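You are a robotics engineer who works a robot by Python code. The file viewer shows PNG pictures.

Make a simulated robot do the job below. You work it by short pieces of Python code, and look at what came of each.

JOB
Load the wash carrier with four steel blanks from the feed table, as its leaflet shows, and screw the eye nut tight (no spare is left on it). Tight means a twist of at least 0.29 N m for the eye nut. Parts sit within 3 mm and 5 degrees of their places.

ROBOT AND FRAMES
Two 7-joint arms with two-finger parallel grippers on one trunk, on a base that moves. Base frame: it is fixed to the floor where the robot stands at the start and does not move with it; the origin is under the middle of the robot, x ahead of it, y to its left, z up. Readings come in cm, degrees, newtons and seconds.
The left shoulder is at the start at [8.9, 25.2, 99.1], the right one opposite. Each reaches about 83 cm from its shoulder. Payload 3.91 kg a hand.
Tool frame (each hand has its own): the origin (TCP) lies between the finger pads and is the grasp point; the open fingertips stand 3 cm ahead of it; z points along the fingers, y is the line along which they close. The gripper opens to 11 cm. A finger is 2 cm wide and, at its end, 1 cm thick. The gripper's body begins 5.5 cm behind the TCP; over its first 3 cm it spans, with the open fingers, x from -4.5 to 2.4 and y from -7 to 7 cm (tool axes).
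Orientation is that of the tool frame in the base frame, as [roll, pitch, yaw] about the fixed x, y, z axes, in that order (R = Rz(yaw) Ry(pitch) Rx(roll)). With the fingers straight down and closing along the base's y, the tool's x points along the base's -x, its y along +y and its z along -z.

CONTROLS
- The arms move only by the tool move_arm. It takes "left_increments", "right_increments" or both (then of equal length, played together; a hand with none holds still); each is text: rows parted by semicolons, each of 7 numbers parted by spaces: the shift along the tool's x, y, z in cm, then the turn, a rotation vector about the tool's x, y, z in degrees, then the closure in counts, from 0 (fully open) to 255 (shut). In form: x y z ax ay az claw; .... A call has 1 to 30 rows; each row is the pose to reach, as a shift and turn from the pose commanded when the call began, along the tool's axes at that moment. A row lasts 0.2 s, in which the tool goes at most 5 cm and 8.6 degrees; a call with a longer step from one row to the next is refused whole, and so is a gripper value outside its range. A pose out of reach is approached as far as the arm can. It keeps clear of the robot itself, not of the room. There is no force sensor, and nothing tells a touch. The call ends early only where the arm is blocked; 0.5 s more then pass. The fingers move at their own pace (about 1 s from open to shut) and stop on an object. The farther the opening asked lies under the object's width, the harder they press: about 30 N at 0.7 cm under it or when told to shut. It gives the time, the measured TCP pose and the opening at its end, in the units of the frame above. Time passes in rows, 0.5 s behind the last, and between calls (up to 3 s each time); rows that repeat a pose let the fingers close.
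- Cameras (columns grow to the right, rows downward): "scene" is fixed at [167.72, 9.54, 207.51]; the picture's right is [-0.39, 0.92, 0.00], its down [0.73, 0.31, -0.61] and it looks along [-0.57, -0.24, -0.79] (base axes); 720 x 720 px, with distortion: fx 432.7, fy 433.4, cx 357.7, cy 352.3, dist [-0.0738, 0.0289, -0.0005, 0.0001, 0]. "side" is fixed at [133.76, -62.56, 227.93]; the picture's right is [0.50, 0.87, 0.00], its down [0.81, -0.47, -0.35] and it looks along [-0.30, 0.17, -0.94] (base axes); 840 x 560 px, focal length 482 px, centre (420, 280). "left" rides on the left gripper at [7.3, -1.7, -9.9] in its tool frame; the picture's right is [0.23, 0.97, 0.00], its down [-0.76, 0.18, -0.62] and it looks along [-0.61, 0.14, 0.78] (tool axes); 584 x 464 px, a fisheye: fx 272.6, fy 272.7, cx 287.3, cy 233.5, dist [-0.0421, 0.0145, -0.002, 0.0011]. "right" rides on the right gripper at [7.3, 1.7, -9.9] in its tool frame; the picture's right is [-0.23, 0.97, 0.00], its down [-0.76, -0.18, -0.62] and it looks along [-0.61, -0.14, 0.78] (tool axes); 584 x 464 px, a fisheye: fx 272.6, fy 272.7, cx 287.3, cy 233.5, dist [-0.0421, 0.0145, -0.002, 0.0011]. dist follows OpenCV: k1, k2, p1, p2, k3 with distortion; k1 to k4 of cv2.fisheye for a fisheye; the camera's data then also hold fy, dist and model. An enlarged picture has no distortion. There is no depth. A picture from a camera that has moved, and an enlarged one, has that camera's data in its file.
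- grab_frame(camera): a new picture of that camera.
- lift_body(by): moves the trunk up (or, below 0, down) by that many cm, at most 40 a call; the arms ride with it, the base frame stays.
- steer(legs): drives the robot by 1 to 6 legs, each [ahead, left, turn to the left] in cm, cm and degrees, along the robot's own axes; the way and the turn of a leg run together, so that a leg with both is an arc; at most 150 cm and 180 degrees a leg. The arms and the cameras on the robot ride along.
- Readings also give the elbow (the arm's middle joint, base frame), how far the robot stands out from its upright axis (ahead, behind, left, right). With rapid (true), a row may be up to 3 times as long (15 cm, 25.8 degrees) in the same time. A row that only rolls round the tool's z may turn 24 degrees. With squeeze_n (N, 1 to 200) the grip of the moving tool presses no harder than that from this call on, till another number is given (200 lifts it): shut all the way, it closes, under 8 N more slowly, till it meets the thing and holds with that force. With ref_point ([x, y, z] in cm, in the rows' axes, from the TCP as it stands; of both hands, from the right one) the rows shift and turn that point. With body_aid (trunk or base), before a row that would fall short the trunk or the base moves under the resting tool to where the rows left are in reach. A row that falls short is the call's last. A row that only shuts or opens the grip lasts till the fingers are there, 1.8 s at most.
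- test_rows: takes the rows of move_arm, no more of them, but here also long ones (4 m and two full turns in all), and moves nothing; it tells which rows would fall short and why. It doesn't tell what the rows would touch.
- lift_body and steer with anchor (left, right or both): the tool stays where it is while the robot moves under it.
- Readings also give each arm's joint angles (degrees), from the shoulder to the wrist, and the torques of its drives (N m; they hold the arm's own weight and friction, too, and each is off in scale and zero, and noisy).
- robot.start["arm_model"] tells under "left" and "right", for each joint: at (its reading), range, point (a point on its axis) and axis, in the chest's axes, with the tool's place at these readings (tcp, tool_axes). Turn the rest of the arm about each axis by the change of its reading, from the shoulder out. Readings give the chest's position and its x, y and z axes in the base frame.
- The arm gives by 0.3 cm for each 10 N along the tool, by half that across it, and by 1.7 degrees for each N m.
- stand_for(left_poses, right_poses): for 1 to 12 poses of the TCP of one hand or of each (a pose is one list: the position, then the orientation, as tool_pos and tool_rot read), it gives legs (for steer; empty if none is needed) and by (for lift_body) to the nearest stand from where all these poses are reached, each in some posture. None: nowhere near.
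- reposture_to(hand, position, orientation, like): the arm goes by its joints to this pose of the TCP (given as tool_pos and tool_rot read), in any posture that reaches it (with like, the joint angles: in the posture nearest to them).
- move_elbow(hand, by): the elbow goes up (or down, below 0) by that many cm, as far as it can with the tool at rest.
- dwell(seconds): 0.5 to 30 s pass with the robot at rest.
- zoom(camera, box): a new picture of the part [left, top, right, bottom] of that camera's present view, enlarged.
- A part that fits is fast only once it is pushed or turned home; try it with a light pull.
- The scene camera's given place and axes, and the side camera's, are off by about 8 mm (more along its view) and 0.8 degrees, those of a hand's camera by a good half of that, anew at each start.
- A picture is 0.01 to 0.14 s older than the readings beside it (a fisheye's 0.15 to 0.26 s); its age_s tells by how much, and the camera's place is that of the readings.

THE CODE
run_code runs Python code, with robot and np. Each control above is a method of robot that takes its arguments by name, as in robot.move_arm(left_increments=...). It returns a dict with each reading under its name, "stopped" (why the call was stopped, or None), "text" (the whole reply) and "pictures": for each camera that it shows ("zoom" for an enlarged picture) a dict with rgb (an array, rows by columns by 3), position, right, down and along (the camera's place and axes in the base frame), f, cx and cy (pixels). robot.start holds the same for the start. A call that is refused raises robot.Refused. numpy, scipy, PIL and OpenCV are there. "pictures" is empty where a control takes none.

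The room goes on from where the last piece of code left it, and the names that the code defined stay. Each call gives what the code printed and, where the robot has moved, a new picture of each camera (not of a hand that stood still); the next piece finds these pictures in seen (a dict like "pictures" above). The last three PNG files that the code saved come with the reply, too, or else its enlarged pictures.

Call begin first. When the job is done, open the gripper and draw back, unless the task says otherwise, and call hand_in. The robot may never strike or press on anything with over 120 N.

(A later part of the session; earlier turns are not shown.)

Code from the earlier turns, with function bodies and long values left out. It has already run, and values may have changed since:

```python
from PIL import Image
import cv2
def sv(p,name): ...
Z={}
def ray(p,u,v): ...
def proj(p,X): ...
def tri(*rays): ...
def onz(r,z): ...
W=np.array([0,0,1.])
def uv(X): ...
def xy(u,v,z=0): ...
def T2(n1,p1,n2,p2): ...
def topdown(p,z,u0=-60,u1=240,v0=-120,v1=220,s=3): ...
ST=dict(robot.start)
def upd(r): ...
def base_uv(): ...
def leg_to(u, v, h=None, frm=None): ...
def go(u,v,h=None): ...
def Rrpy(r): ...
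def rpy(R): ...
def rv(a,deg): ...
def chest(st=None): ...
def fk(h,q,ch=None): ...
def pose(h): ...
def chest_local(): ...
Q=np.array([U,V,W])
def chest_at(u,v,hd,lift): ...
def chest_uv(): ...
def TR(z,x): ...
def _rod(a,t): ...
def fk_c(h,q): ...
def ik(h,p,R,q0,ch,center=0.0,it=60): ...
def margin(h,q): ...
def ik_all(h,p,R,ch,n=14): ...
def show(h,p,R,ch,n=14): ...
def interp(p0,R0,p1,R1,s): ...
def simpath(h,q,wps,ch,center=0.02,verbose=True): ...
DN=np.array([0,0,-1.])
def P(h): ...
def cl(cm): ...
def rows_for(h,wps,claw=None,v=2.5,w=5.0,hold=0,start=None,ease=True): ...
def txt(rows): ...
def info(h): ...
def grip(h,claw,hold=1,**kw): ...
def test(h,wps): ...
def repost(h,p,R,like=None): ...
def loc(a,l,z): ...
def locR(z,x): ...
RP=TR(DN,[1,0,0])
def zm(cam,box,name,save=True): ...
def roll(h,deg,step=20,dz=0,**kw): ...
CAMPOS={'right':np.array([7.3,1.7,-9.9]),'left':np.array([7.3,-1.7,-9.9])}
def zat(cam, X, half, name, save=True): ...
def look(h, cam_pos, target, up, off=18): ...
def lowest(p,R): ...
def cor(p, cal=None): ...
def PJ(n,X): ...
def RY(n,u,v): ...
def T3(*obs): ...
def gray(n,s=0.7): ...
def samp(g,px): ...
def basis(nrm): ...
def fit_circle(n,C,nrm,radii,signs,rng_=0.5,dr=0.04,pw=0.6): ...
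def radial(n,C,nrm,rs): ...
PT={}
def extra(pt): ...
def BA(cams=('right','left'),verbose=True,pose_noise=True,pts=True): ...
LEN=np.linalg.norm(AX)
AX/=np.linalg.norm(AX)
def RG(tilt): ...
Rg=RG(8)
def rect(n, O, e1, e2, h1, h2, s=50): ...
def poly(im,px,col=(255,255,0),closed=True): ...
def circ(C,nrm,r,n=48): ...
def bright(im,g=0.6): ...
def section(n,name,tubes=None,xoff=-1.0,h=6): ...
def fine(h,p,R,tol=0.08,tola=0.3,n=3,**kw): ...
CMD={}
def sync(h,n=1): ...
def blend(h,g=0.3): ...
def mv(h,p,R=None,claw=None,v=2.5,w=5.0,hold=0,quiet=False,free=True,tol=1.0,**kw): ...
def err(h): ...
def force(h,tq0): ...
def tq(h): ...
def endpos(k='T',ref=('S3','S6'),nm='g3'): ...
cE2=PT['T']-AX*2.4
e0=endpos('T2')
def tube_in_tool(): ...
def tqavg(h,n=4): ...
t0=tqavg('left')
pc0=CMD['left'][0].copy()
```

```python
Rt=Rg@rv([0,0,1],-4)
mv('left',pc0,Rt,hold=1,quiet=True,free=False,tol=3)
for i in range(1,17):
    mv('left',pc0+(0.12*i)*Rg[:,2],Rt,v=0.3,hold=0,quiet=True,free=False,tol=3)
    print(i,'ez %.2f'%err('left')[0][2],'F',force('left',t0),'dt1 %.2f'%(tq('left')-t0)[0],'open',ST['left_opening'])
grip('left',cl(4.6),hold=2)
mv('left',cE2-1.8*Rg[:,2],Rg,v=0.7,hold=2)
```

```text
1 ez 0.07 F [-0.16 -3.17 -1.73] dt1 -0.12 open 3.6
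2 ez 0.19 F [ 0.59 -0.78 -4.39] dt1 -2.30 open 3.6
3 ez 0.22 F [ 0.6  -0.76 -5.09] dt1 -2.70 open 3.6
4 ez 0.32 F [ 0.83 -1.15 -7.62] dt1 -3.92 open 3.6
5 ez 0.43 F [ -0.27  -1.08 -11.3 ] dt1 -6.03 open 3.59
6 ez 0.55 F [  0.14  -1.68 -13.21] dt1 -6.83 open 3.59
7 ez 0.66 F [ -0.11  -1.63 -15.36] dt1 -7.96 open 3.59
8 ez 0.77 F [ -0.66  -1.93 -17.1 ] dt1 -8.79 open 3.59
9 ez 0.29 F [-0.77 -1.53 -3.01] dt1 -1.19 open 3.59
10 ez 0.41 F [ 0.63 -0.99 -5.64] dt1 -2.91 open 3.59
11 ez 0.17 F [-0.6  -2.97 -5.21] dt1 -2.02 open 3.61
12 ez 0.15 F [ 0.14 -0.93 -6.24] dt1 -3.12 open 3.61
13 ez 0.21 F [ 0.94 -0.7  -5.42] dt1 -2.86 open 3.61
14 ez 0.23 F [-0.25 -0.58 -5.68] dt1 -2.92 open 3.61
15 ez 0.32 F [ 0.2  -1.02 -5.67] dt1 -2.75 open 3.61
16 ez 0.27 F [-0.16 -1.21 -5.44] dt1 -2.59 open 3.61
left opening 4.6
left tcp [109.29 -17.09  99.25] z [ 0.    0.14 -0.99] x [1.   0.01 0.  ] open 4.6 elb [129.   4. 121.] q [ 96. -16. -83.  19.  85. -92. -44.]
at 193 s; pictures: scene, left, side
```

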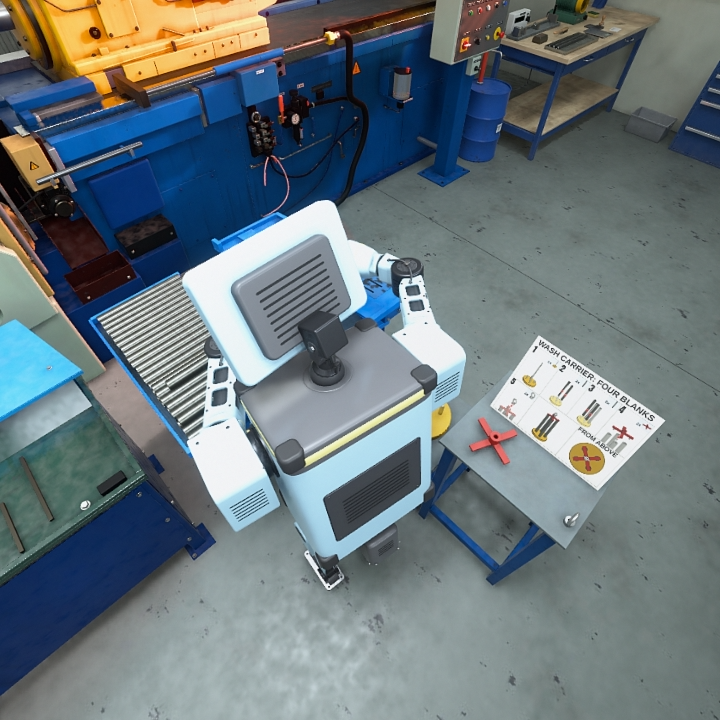

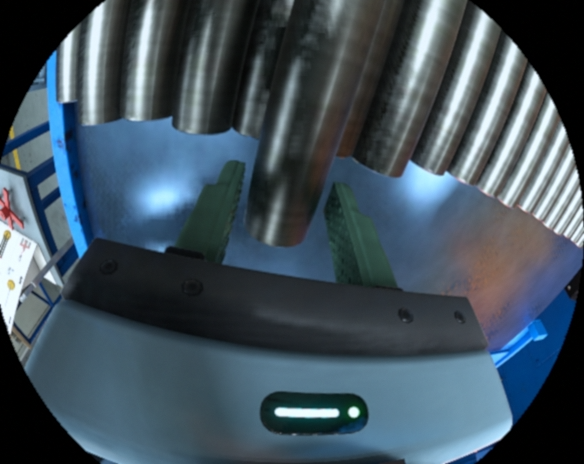

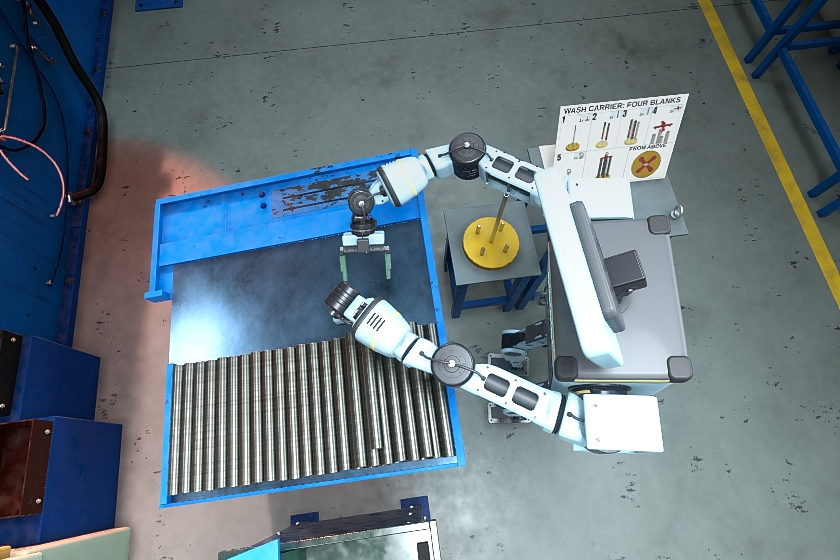

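```python
mv('left',cE2-12*Rg[:,2]+[4,2,0],Rg,v=1.5)
mv('left',(135,-6,116),RP)
def big(n,name,s=2):
    im=cv2.resize(Z[n]['rgb'],None,fx=s,fy=s,interpolation=cv2.INTER_CUBIC); Image.fromarray(bright(im,0.8)).save(name+'.png')
big('fv0','a');big('fv2','b');big('fv3','c')
```

```text
left tcp [113.37 -16.41 109.6 ] z [ 0.    0.14 -0.99] x [1.   0.01 0.  ] open 4.6 elb [137.   0. 125.] q [ 103.   -1.  -80.   47.   90. -102.  -31.]
left tcp [135.11  -5.96 115.99] z [ 0. -0. -1.] x [1. 0. 0.] open 4.6 elb [164.   4. 128.] q [ 111.   46.  -81.  111.  101. -102.  -13.]
at 197 s; pictures: scene, left, side, a.png, b.png, c.png
```

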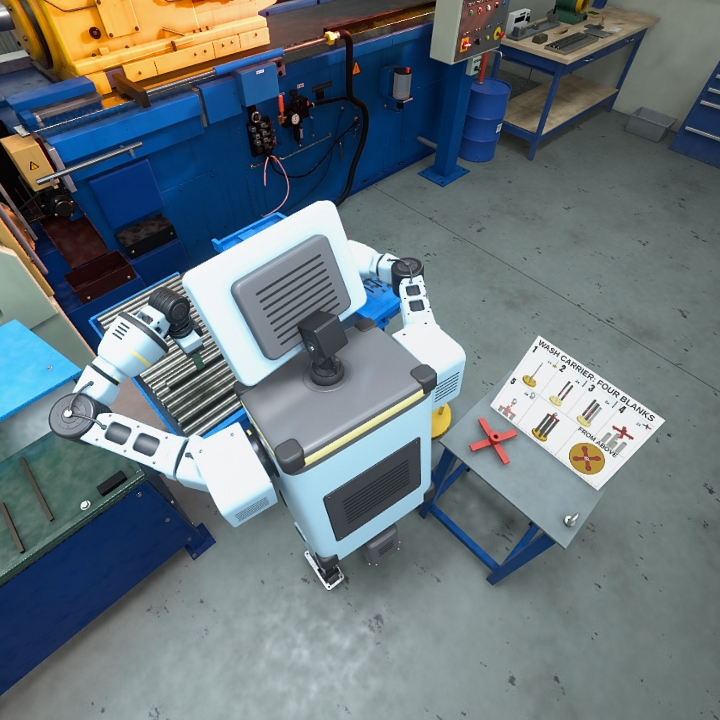

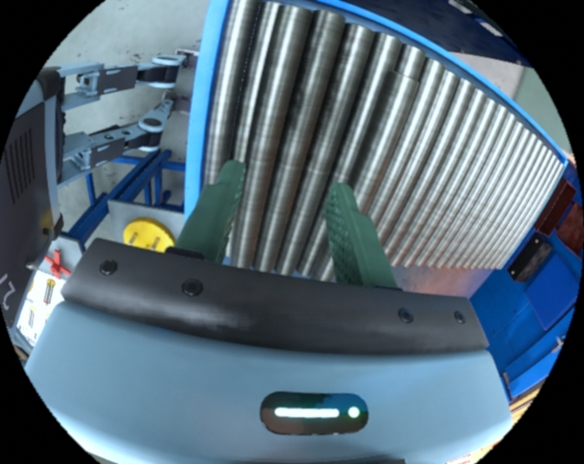

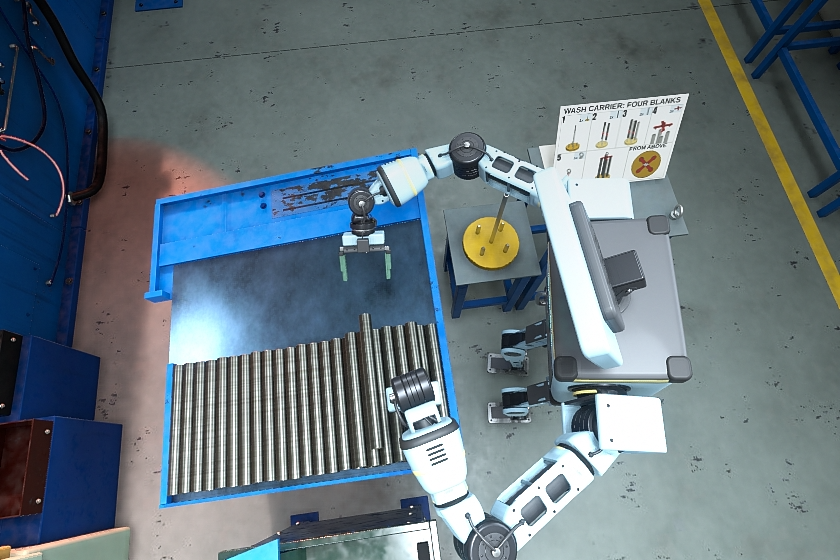

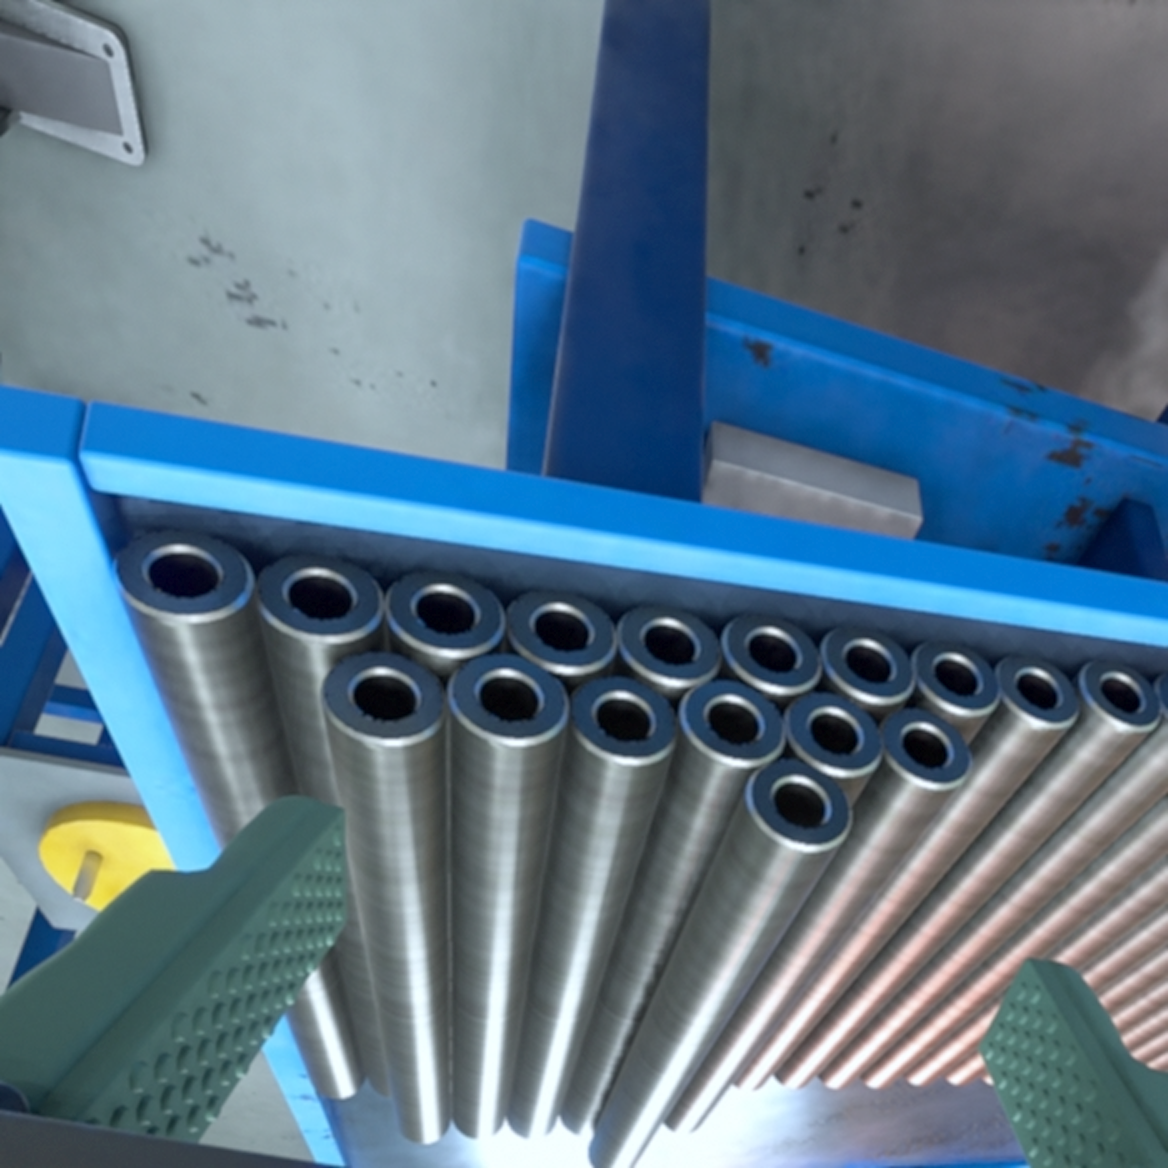

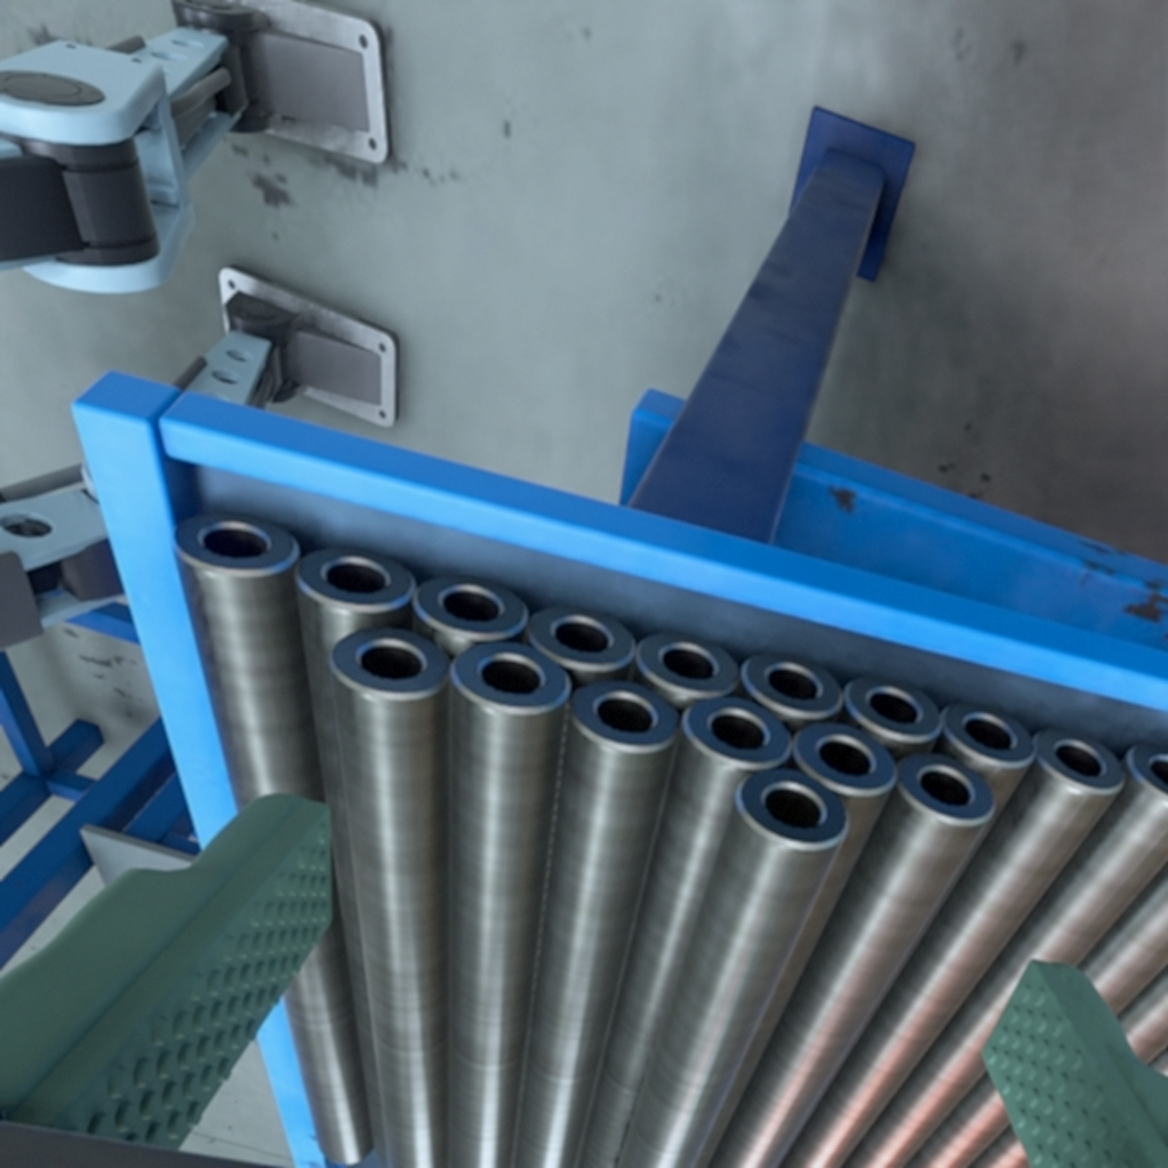

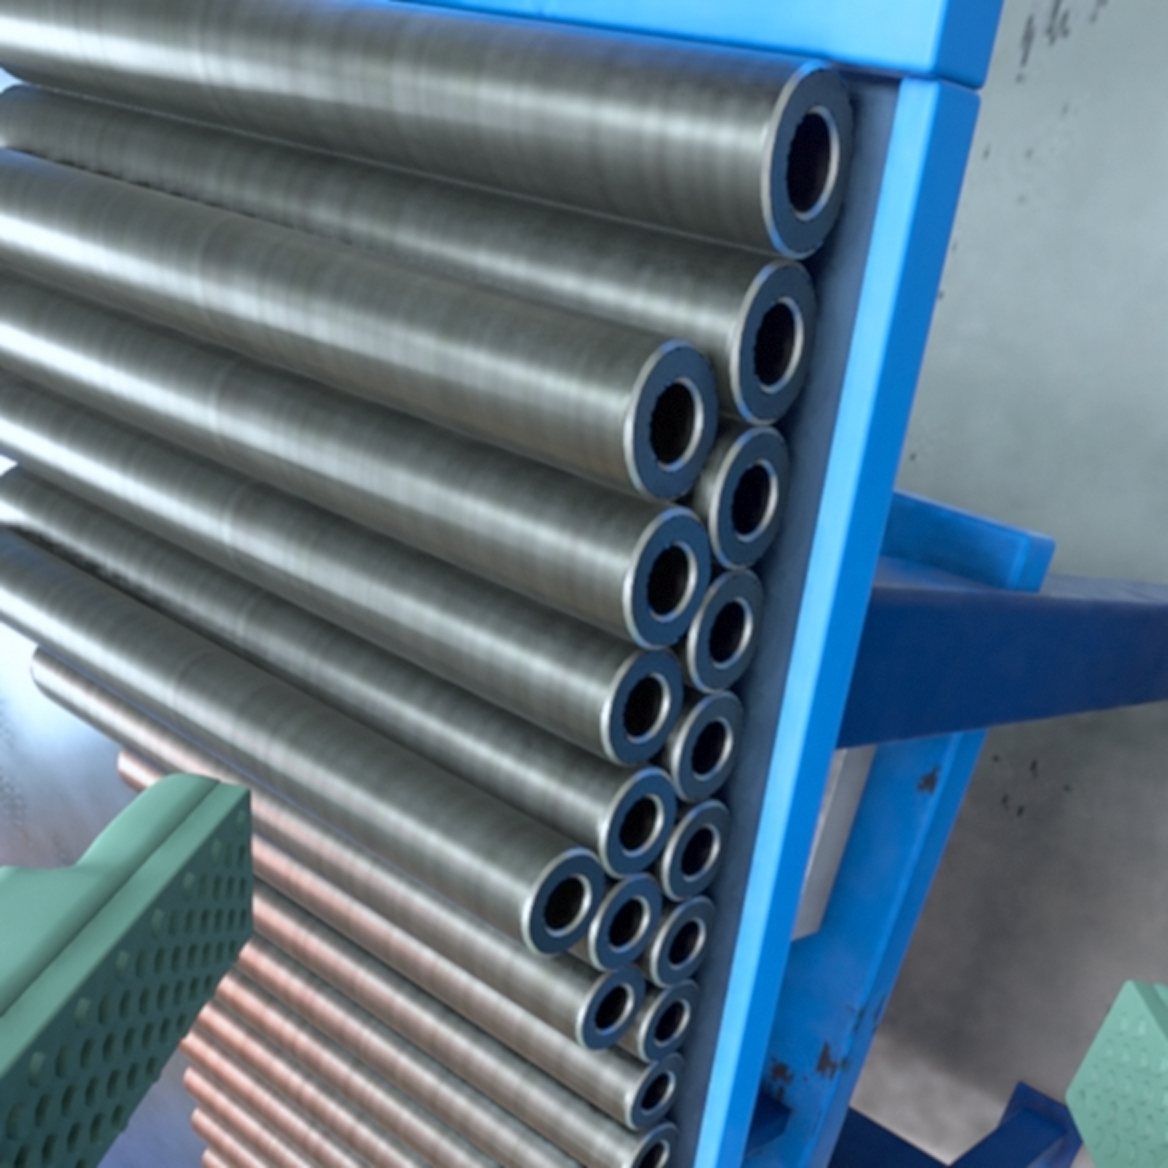

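```python
h2=lambda a:(a[0]/2-0.25,a[1]/2-0.25)
print('rim top outer',T3(('fv0',h2((82,455))),('fv2',h2((161,420))),('fv3',h2((938,80)))))
print('rim top inner',T3(('fv0',h2((93,490))),('fv2',h2((168,456))),('fv3',h2((903,78)))))
print('rim bottom outer',T3(('fv0',h2((88,402))),('fv2',h2((183,390))),('fv3',h2((980,90)))))
print('ledge',T3(('fv0',h2((527,220))),('fv2',h2((650,390))),('fv3',h2((1054,540)))))
print('side rim outer top',onz(RY('fv2',*h2((73,405))),94))
# look at the bath with the left camera from two places
for i,(p,R) in enumerate([((160,-8,116),RP),((160,6,116),RP@rv([0,1,0],20))]):
    mv('left',p,R,hold=3); q=robot.grab_frame(camera='left')['pictures']['left']; q['cam']='left'; q['tool']=pose('left'); Z['b%d'%i]=q; big('b%d'%i,'b%d'%i)
```

```text
rim top outer (array([150.35,   3.5 ,  93.74]), [0.09, 0.03, 0.06])
rim top inner (array([149.54,   3.45,  93.88]), [0.06, 0.01, 0.06])
rim bottom outer (array([150.4 ,   3.82,  91.91]), [0.07, 0.05, 0.05])
ledge (array([145.43,  -5.29,  65.72]), [0.07, 0.05, 0.05])
side rim outer top [150.13   5.86  94.  ]
left tcp [160.11  -8.02 115.86] z [ 0. -0. -1.] x [1. 0. 0.] open 4.6 elb [176.  17. 125.] q [ 107.   77.  -76.  105.   96. -107.  -51.]
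!! off by [-0.03 -1.65 -0.17] 2.6
clock: 203.7
left_tool_pos: [149.26, -57.72, 115.83]
left_tool_rot: [179.9, -17.4, -22.8]
left_opening: 4.6
left_joint angles: [160.6, 85.6, -129.4, 133.8, 96.0, -115.5, -35.0]
left_joint torques: [8.
left tcp [159.97   4.35 115.83] z [ 0.3  -0.   -0.95] x [ 0.95 -0.    0.3 ] open 4.6 elb [178.  23. 127.] q [ 161.   86. -129.  134.   96. -116.  -35.]
Traceback (most recent call last):
  File "code46", line 10, in <module>
    mv('left',p,R,hold=3); q=robot.grab_frame(camera='left')['pictures']['left']; q['cam']='left'; q['tool']=pose('left'); Z['b%d'%i]=q; big('b%d'%i,'b%d'%i)
    ~~^^^^^^^^^^^^^^^^^^^
  File "code36", line 21, in mv
    raise RuntimeError('move fell short')
RuntimeError: move fell short
at 204 s; pictures: scene, left, side, b0.png
```

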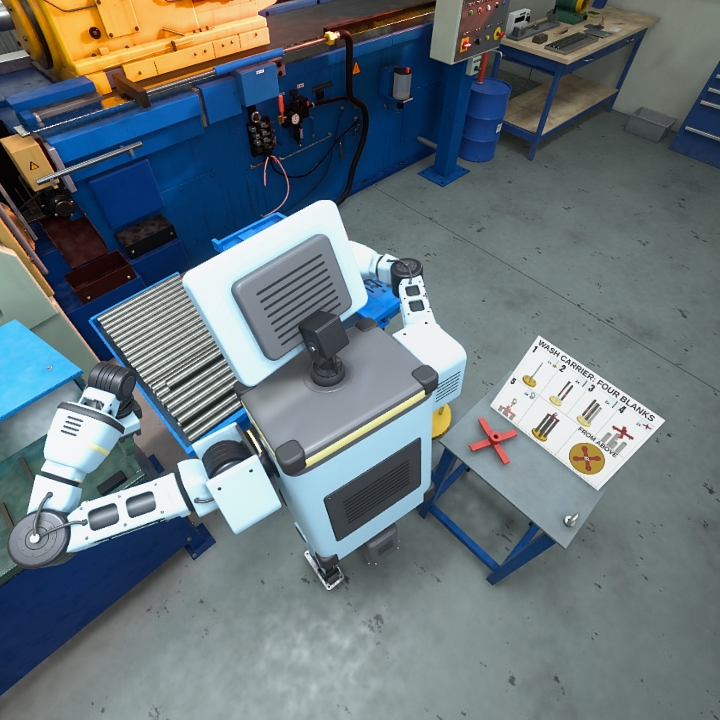

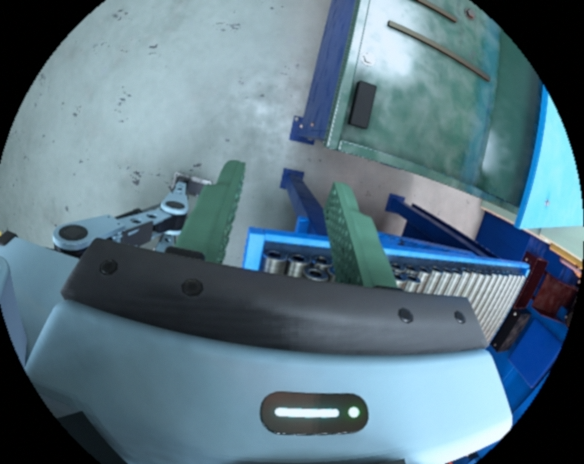

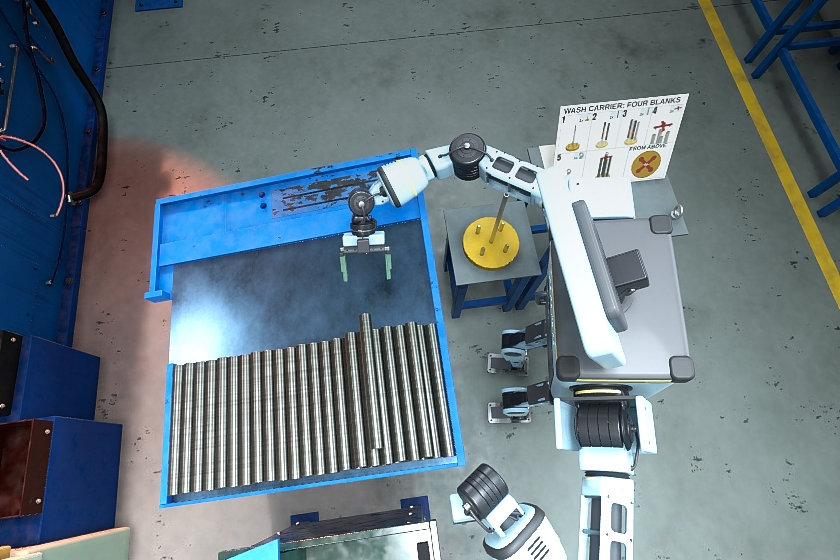

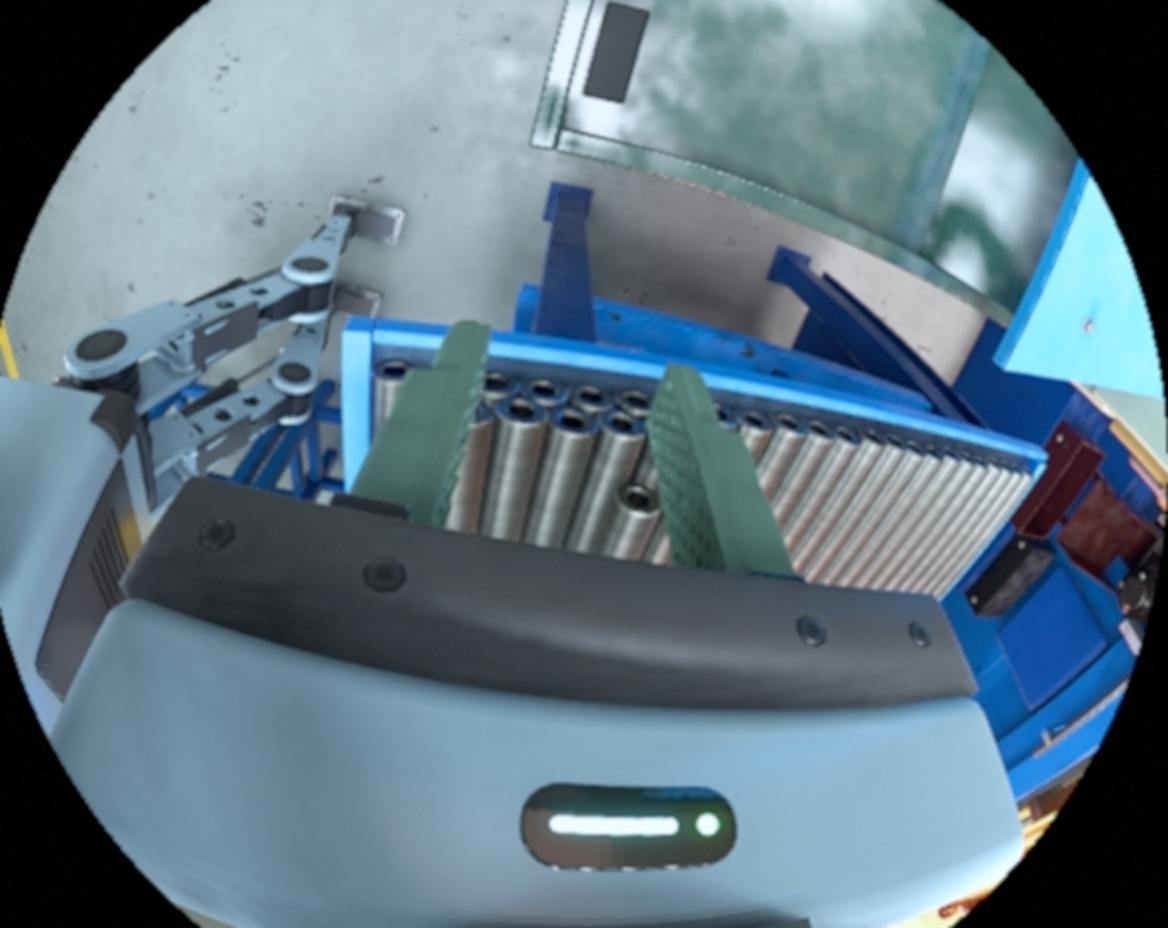

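```python
sync('left')
def grab(cam,name):
    q=robot.grab_frame(camera=cam)['pictures'][cam]; q['cam']=cam
    if cam in CAMPOS: q['tool']=pose(cam)
    Z[name]=q; return q
grab('left','b1')
print('bath corner',T3(('b0',h2((531,147))),('b1',(328,146))))
print('lid corner',T3(('b0',h2((1008,366))),('b1',(524,229))))
VX=np.cross(W,AX)
RB=TR(-VX,AX)      # left: level, pointing to -v, jaws one above the other
RPU=TR(DN,-AX)     # right: pusher, fingers down
for st in [(138,39,-90,24),(138,42,-90,24),(140,42,-90,16)]:
    ch=chest_at(*st); print(st)
    for k in('T','S1'):
        c=PT[k]+AX*(157-PT[k][0]); print(' left',k); show('left',c+[0,1,0],RB,ch,14)
    for uu in(104,138):
        print(' right',uu); show('right',(uu,-16.6,99.6),RPU,ch,10)
```

```text
bath corner (array([163.35,  -4.02,  83.8 ]), [0.22, 0.22])
lid corner (array([161.86, -41.07,  97.62]), [0.16, 0.16])
(138, 39, -90, 24)
 left T
    [ 26.  27. -38. 108. -49. -44. -15.] m 36 elb [176.  27.  94.] wr [157.   4.  98.]
    [ 16.   9. -19. 108. 137.  28. 140.] m 27 elb [168.  32.  91.] wr [157.   4.  98.]
    [  57.   42.  -81.  108.  137.   68. -169.] m 3 elb [183.  18. 105.] wr [157.   4.  98.]
 left S1
    [ -6.  10. -19. 126. 124.  26. 146.] m 18 elb [168.  45.  92.] wr [157.  16.  96.]
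    [ 27.  45. -64. 126. -59. -69.   1.] m 18 elb [185.  29.  99.] wr [157.  16.  96.]
    [  4.  29. -35. 126. -62. -46. -14.] m 18 elb [178.  39.  94.] wr [157.  16.  96.]
    [ -11.  -22.    1.  126. -144.   15.   35.] m 1 elb [151.  46.  94.] wr [157.  16.  96.]
 right 104
    [ 99.  46. -93.  77. -91.  84. 120.] m 31 elb [ 91.  11. 122.] wr [104. -17. 119.]
    [ 93.  46. -82.  77.  83. -89. -60.] m 26 elb [ 91.  11. 120.] wr [104. -17. 119.]
    [-55. 144.  40.  77. -61.  61. 114.] m 3 elb [ 95.  10. 132.] wr [104. -17. 119.]
 right 138
    [102.   2. -98.  58. -87.  82. 145.] m 25 elb [115.   3. 123.] wr [138. -17. 119.]
    [ 94.   2. -83.  58.  79. -90. -35.] m 25 elb [114.   3. 119.] wr [138. -17. 119.]
(138, 42, -90, 24)
 left T
    [ 31.  25. -39. 102. -48. -42. -14.] m 42 elb [176.  28.  95.] wr [157.   4.  98.]
    [ 20.   4. -14. 102. -38. -24. -49.] m 27 elb [165.  33.  91.] wr [157.   4.  98.]
    [  61.   40.  -82.  102.  138.   65. -167.] m 5 elb [182.  19. 106.] wr [157.   4.  98.]
    [  19.  -23.   10.  102. -157.   19.   44.] m 0 elb [151.  34.  93.] wr [157.   4.  98.]
 left S1
    [ 10.  29. -36. 122. -59. -46. -14.] m 22 elb [178.  39.  94.] wr [157.  16.  96.]
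 right 104
    [100.  40. -93.  66. -90.  84. 115.] m 31 elb [ 93.  12. 122.] wr [104. -17. 119.]
    [ 93.  40. -80.  66.  81. -90. -65.] m 25 elb [ 94.  12. 119.] wr [104. -17. 119.]
    [110. -20. 114.  66.  75.  74.  47.] m 3 elb [122.   7. 127.] wr [104. -17. 119.]
    [-63. 145.  53.  66. 113. -69. -68.] m 2 elb [ 95.  11. 129.] wr [104. -17. 119.]
 right 138
    [101.  -3. -96.  44. -87.  84. 137.] m 20 elb [118.   6. 122.] wr [138. -17. 119.]
    [ 95.  -3. -82.  44.  78. -90. -44.] m 20 elb [118.   7. 119.] wr [138. -17. 119.]
(140, 42, -90, 16)
 left T
    [ 43.  23. -35. 119. -36. -53. -34.] m 25 elb [177.  24.  86.] wr [157.   4.  98.]
    [ 36.  13. -25. 119. 147.  45. 132.] m 17 elb [171.  27.  84.] wr [157.   4.  98.]
    [ -62.  145.   52.  119.  162.   89. -147.] m 2 elb [182.   7. 115.] wr [157.   4.  98.]
 left S1
    [ 21.  24. -35. 138. -48. -54. -36.] m 6 elb [177.  36.  84.] wr [157.  16.  96.]
 right 104
    [114.  48. -81.  78.  87. -97. -61.] m 18 elb [ 92.  12. 115.] wr [104. -17. 119.]
    [-39. 136.  53.  78. 112. -76. -65.] m 11 elb [ 94.  12. 125.] wr [104. -17. 119.]
    [-34. 140.  43.  78. -61.  71. 113.] m 7 elb [ 95.  12. 127.] wr [104. -17. 119.]
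 right 138
    [124.   7. -98.  64. -80.  87. 146.] m 26 elb [114.   3. 120.] wr [138. -17. 119.]
    [114.   6. -81.  64.  84. -98. -33.] m 17 elb [114.   2. 115.] wr [138. -17. 119.]
at 204 s; pictures: none, as the robot has not moved
```

```python
mv('left',(152,-10,116),RP,hold=2); print(err('left'))
mv('right',(95,-12,114),hold=0)
mv('right',(88,-8,114),rv(W,-10)@RPU,claw=255,hold=2)
R1=rv(W,-10)@RB
r=test('left',[((146,-22,116),interp(0,RP,0,R1,0.5)[1]),((142,-25,114),R1)])
q=simpath('left',np.array(ST['left_joint angles']),[((146,-22,116),interp(0,RP,0,R1,0.5)[1]),((142,-25,114),R1)],chest_uv())
```

```text
left tcp [152.05 -10.05 116.09] z [-0. -0. -1.] x [ 1. -0.  0.] open 4.6 elb [172.  13. 134.] q [ 142.   63. -121.  104.  107.  -91.  -44.]
(array([ 0.03, -0.04,  0.06]), array([-0.07,  0.  , -0.07]))
right tcp [ 94.96 -11.98 113.91] z [ 0.77 -0.06 -0.63] x [-0.63  0.05 -0.78] open 11.02 elb [ 72.  19. 126.] q [105.  43. -92.  74. -40.  71. 107.]
right tcp [ 87.91  -8.07 113.79] z [ 0. -0. -1.] x [-0.99  0.17 -0.  ] open 0.0 elb [ 74.  19. 134.] q [ 125.   40. -111.   86.  -72.   86.  132.]
every row is in reach
   [146. -22. 116.] [ 117.   63. -100.  110.   61.  -64.  -29.] m 26 e 0.0 elb [171.  11. 128.]
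   [142. -25. 114.] [ 84.  61. -87. 113. -19. -53.  10.] m 27 e 0.0 elb [171.  10. 119.]
at 210 s; pictures: scene, right, left, side
```

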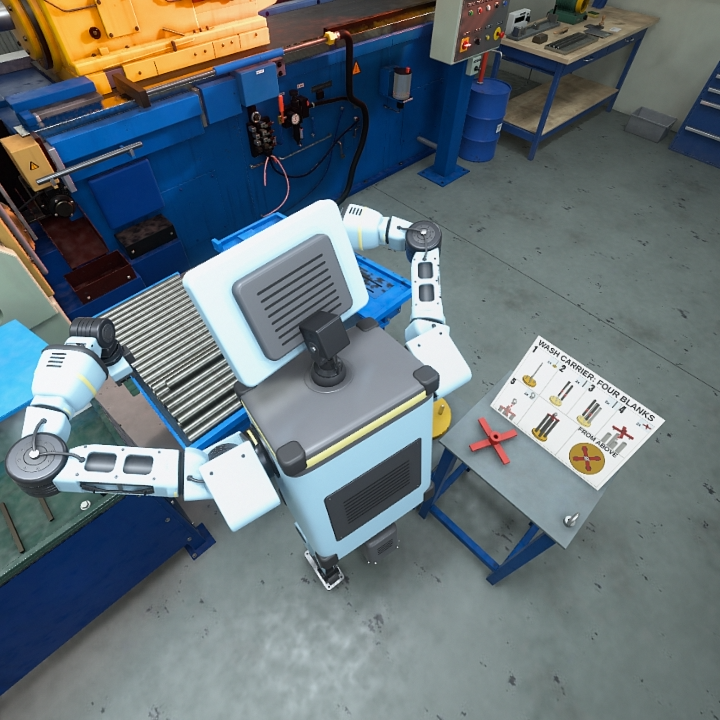

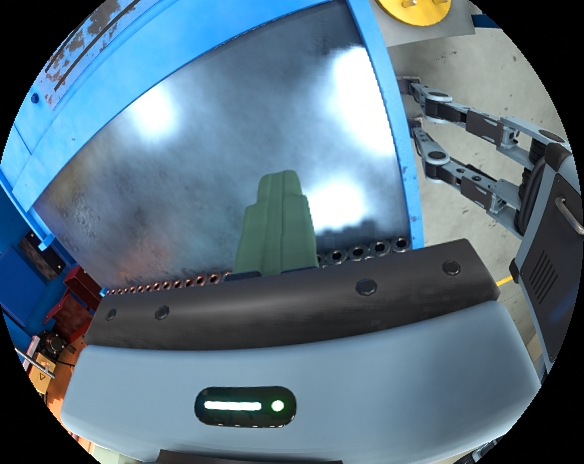

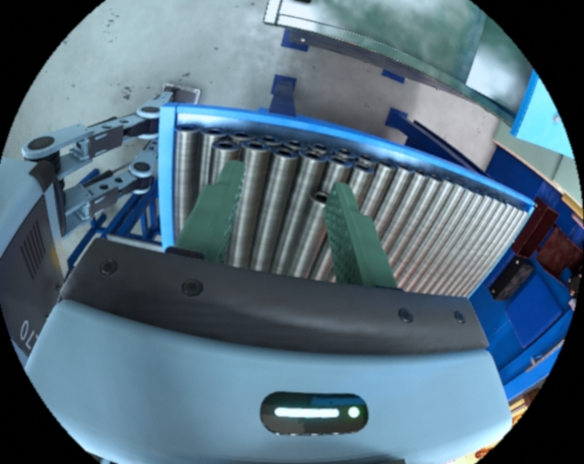

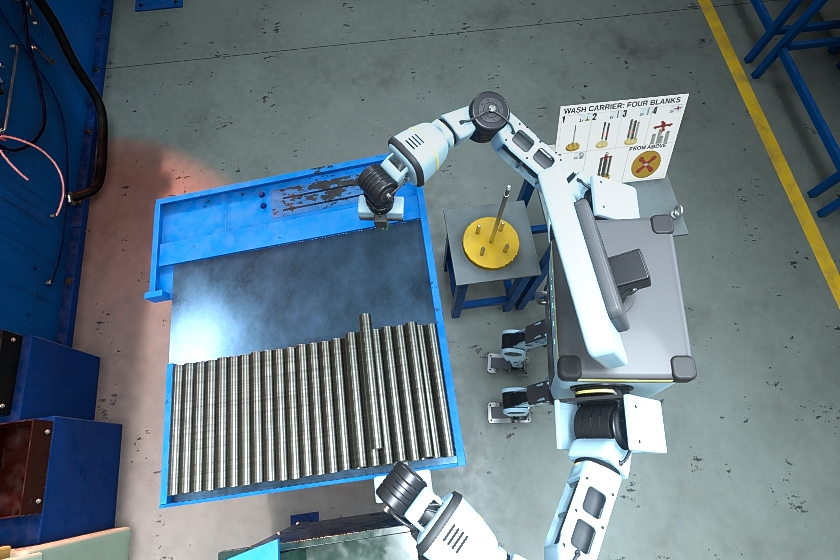

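```python
mv('left',(146,-22,116),interp(0,RP,0,R1,0.5)[1]); mv('left',(142,-25,114),R1)
def go(u,v,h=None):
    r=upd(robot.steer(legs=leg_to(u,v,h))); sync('left'); sync('right'); print('base uv',np.round(base_uv(),1),ST['stands out']); return r
def lift(by):
    r=upd(robot.lift_body(by=by)); sync('left'); sync('right'); print('chest z',ST['chest position'][2],ST['trunk travel left (down, up)']); return r
go(138,42,-90); info('left'); info('right')
UG=157.0
def line(k,u): return PT[k]+AX*(u-PT[k][0])/AX[0]
pB=line('T',UG)+0.3*VX     # tube 0.3 cm ahead of the TCP
mv('left',pB+[1,0,12],RB,claw=cl(6),hold=2)
mv('left',pB+[1,0,8],RB,hold=2)
mv('right',line('T',102)+[0,0,10],RPU,hold=2)
```

```text
left tcp [145.94 -22.1  116.03] z [-0.08 -0.7  -0.71] x [ 1.   -0.08 -0.03] open 4.6 elb [171.  12. 133.] q [ 132.   61. -119.  110.   64.  -57.  -25.]
left tcp [142.1  -25.12 114.09] z [-0.16 -0.99 -0.01] x [ 0.99 -0.16  0.01] open 4.6 elb [170.   9. 125.] q [ 107.   59. -115.  113.  -19.  -58.   24.]
base uv [138.   41.5 -90. ] [62.4, 28.0, 59.9, 51.9]
left tcp [168.82 -17.47 113.89] z [ 0.01 -1.    0.  ] x [1.   0.01 0.  ] open 4.6 elb [190.  20. 125.] q [ 107.   59. -115.  113.  -19.  -58.   24.]
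right tcp [112.47 -10.22 114.03] z [ 0.  0. -1.] x [-1.   -0.01 -0.  ] open 0.0 elb [ 94.  14. 134.] q [ 125.   39. -112.   86.  -71.   85.  132.]
left tcp [158.06 -16.07 109.64] z [ 0.01 -1.    0.  ] x [1.   0.01 0.  ] open 5.98 elb [184.  14. 122.] q [  99.   43. -114.  113.  -19.  -75.   24.]
left tcp [157.95 -16.13 105.63] z [ 0.01 -1.    0.  ] x [1.   0.01 0.  ] open 5.98 elb [183.  14. 120.] q [  94.   41. -115.  109.  -24.  -75.   27.]
right tcp [102.04 -16.96 107.42] z [ 0.  0. -1.] x [-1.   -0.01 -0.  ] open 0.0 elb [ 94.  13. 130.] q [ 115.   39. -113.   62.  -74.   82.  110.]
at 222 s; pictures: scene, right, left, side
```

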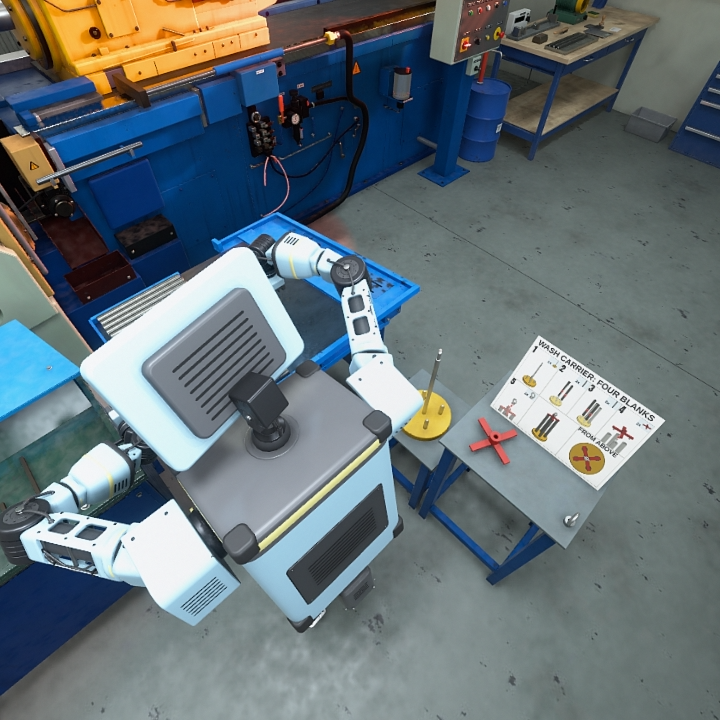

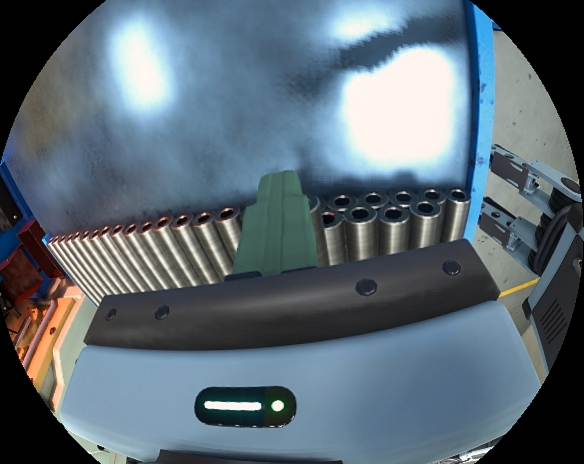

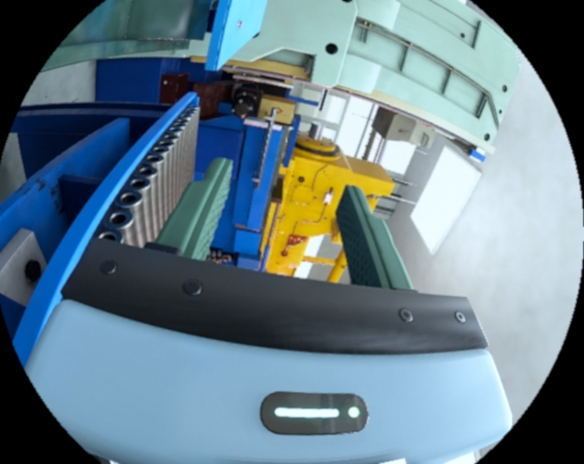

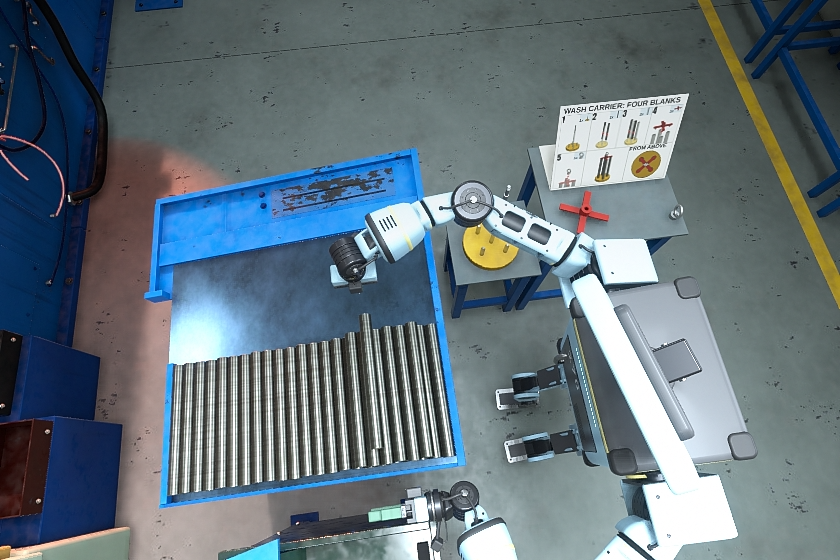

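```python
UG=157.5
pB=line('T',UG)+0.0*VX
mv('left',pB+[0,0,3],RB,v=1,hold=2,quiet=True); mv('left',pB,RB,v=1,hold=2); print(err('left'))
def pusher(k,uface): return line(k,uface-1.0)+[0,0,2.15]
mv('right',pusher('T',105)+[0,0,3],RPU,v=1,hold=2,quiet=True); mv('right',pusher('T',105),RPU,v=0.7,hold=2); print(err('right'))
t0=tq('right')
mv('right',pusher('T',108.5),RPU,v=0.4,hold=0,quiet=True,free=False); print(force('right',t0))
mv('right',pusher('T',118.5),RPU,v=0.8,hold=2,free=False); print(err('right'))
zat('left',line('T',155),5,'g4')
```

```text
left tcp [157.37 -16.4   97.68] z [ 0.01 -1.    0.  ] x [1.   0.01 0.  ] open 5.98 elb [180.  13. 115.] q [  86.   36. -117.   98.  -31.  -76.   34.]
(array([-0.09, -0.03,  0.09]), array([ 0.  , -0.07, -0.04]))
right tcp [104.   -16.78  99.52] z [ 0.  0. -1.] x [-1.   -0.01 -0.  ] open 0.0 elb [ 95.  12. 126.] q [ 107.   37. -113.   63.  -76.   75.  112.]
(array([-0.  ,  0.01, -0.12]), array([ 0.  , -0.14,  0.1 ]))
[ 2.98 -2.96 -2.35]
right tcp [117.5  -16.82  99.49] z [ 0. -0. -1.] x [-1.   -0.01 -0.  ] open 0.0 elb [102.   8. 127.] q [ 108.   24. -114.   65.  -76.   74.  127.]
(array([ 0.  , -0.14, -0.21]), array([-0.  , -0.  ,  0.04]))
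at 234 s; pictures: scene, right, left, side, g4.png
```

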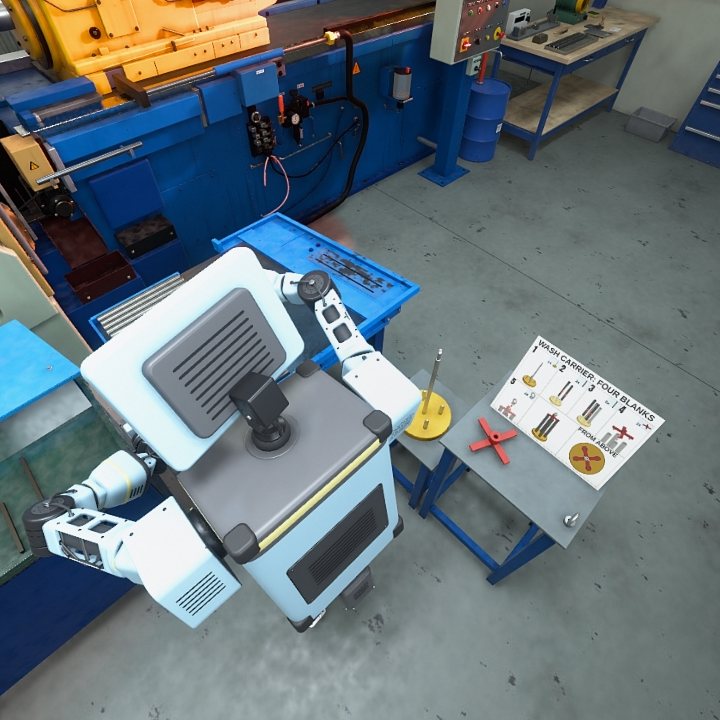

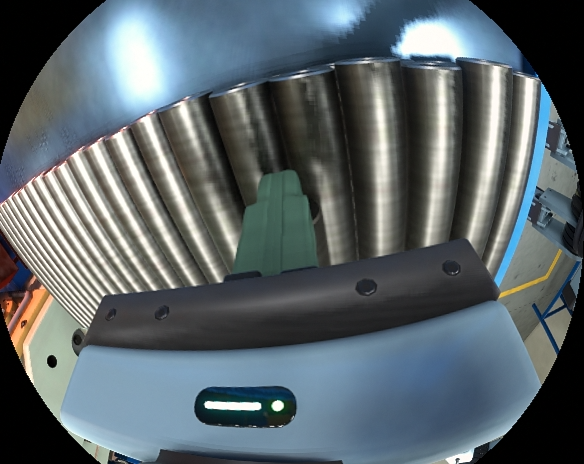

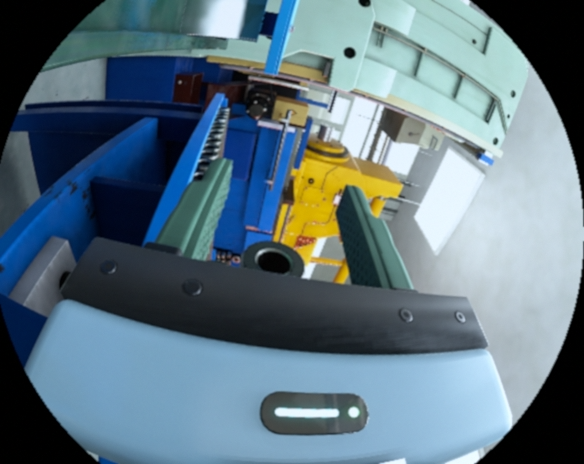

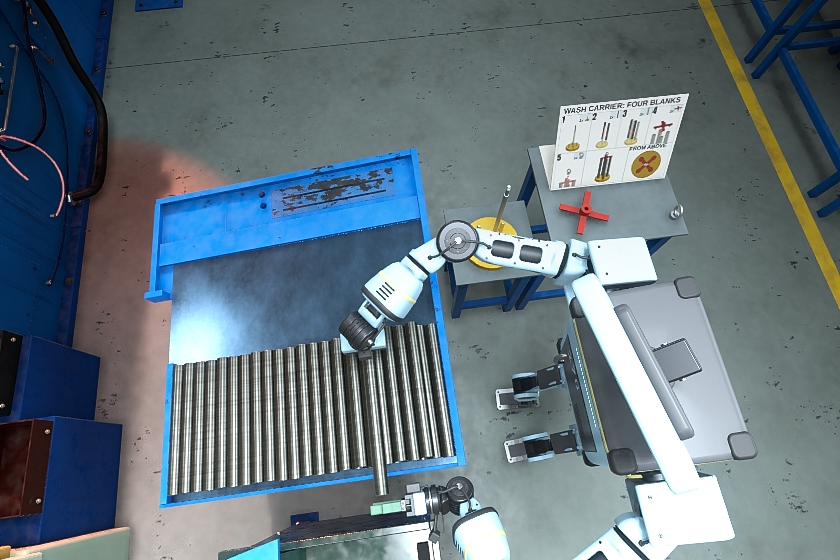

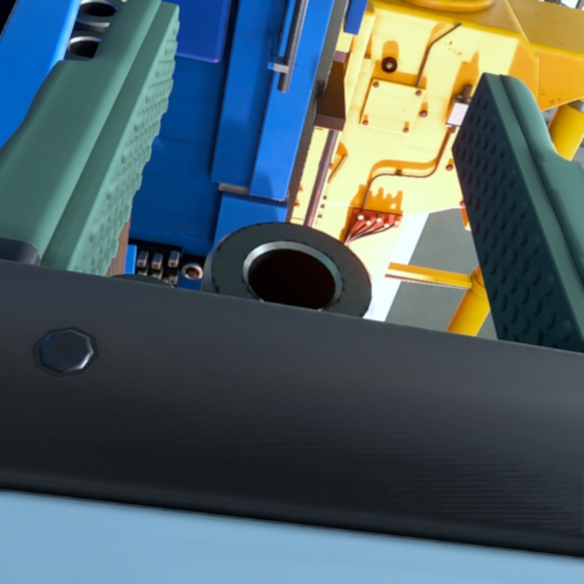

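```python
mv('right',pusher('T',123.5),RPU,v=0.6,hold=2,free=False)
def tool_pt(n,X):  # uv point -> tool frame of the picture's own hand
    p,R=Z[n]['tool']; return (Q@R).T@(np.array(X)-Q@p)
def from_tool(n,x):
    p,R=Z[n]['tool']; return Q@p+(Q@R)@np.array(x,float)
def end_in_left(k,uface,nm='g4'):
    E=line(k,uface+LEN); zat('left',E,4,nm)
    best=None
    for du in np.arange(-0.6,0.61,0.15):
        px,C,s=fit_circle(nm,E+AX*du,AX,[1.07,1.61],[-1,1],0.5)
        if best is None or s>best[0]: best=(s,du,C)
    im=Z[nm]['rgb'].copy()
    for r in(1.07,1.61): poly(im,PJ(nm,circ(best[2],AX,r)))
    Image.fromarray(im).save(nm+'.png')
    print('end in tool',tool_pt(nm,best[2]),'du',best[1]); return tool_pt(nm,best[2])
e=end_in_left('T',123.5)
```

```text
right tcp [122.39 -16.66  99.52] z [ 0. -0. -1.] x [-1.   -0.01 -0.  ] open 0.0 elb [105.   7. 126.] q [ 107.   18. -113.   63.  -75.   74.  131.]
end in tool [ 1.91 -0.04  0.11] du 1.1102230246251565e-16
at 236 s; pictures: scene, right, side, g4.png
```

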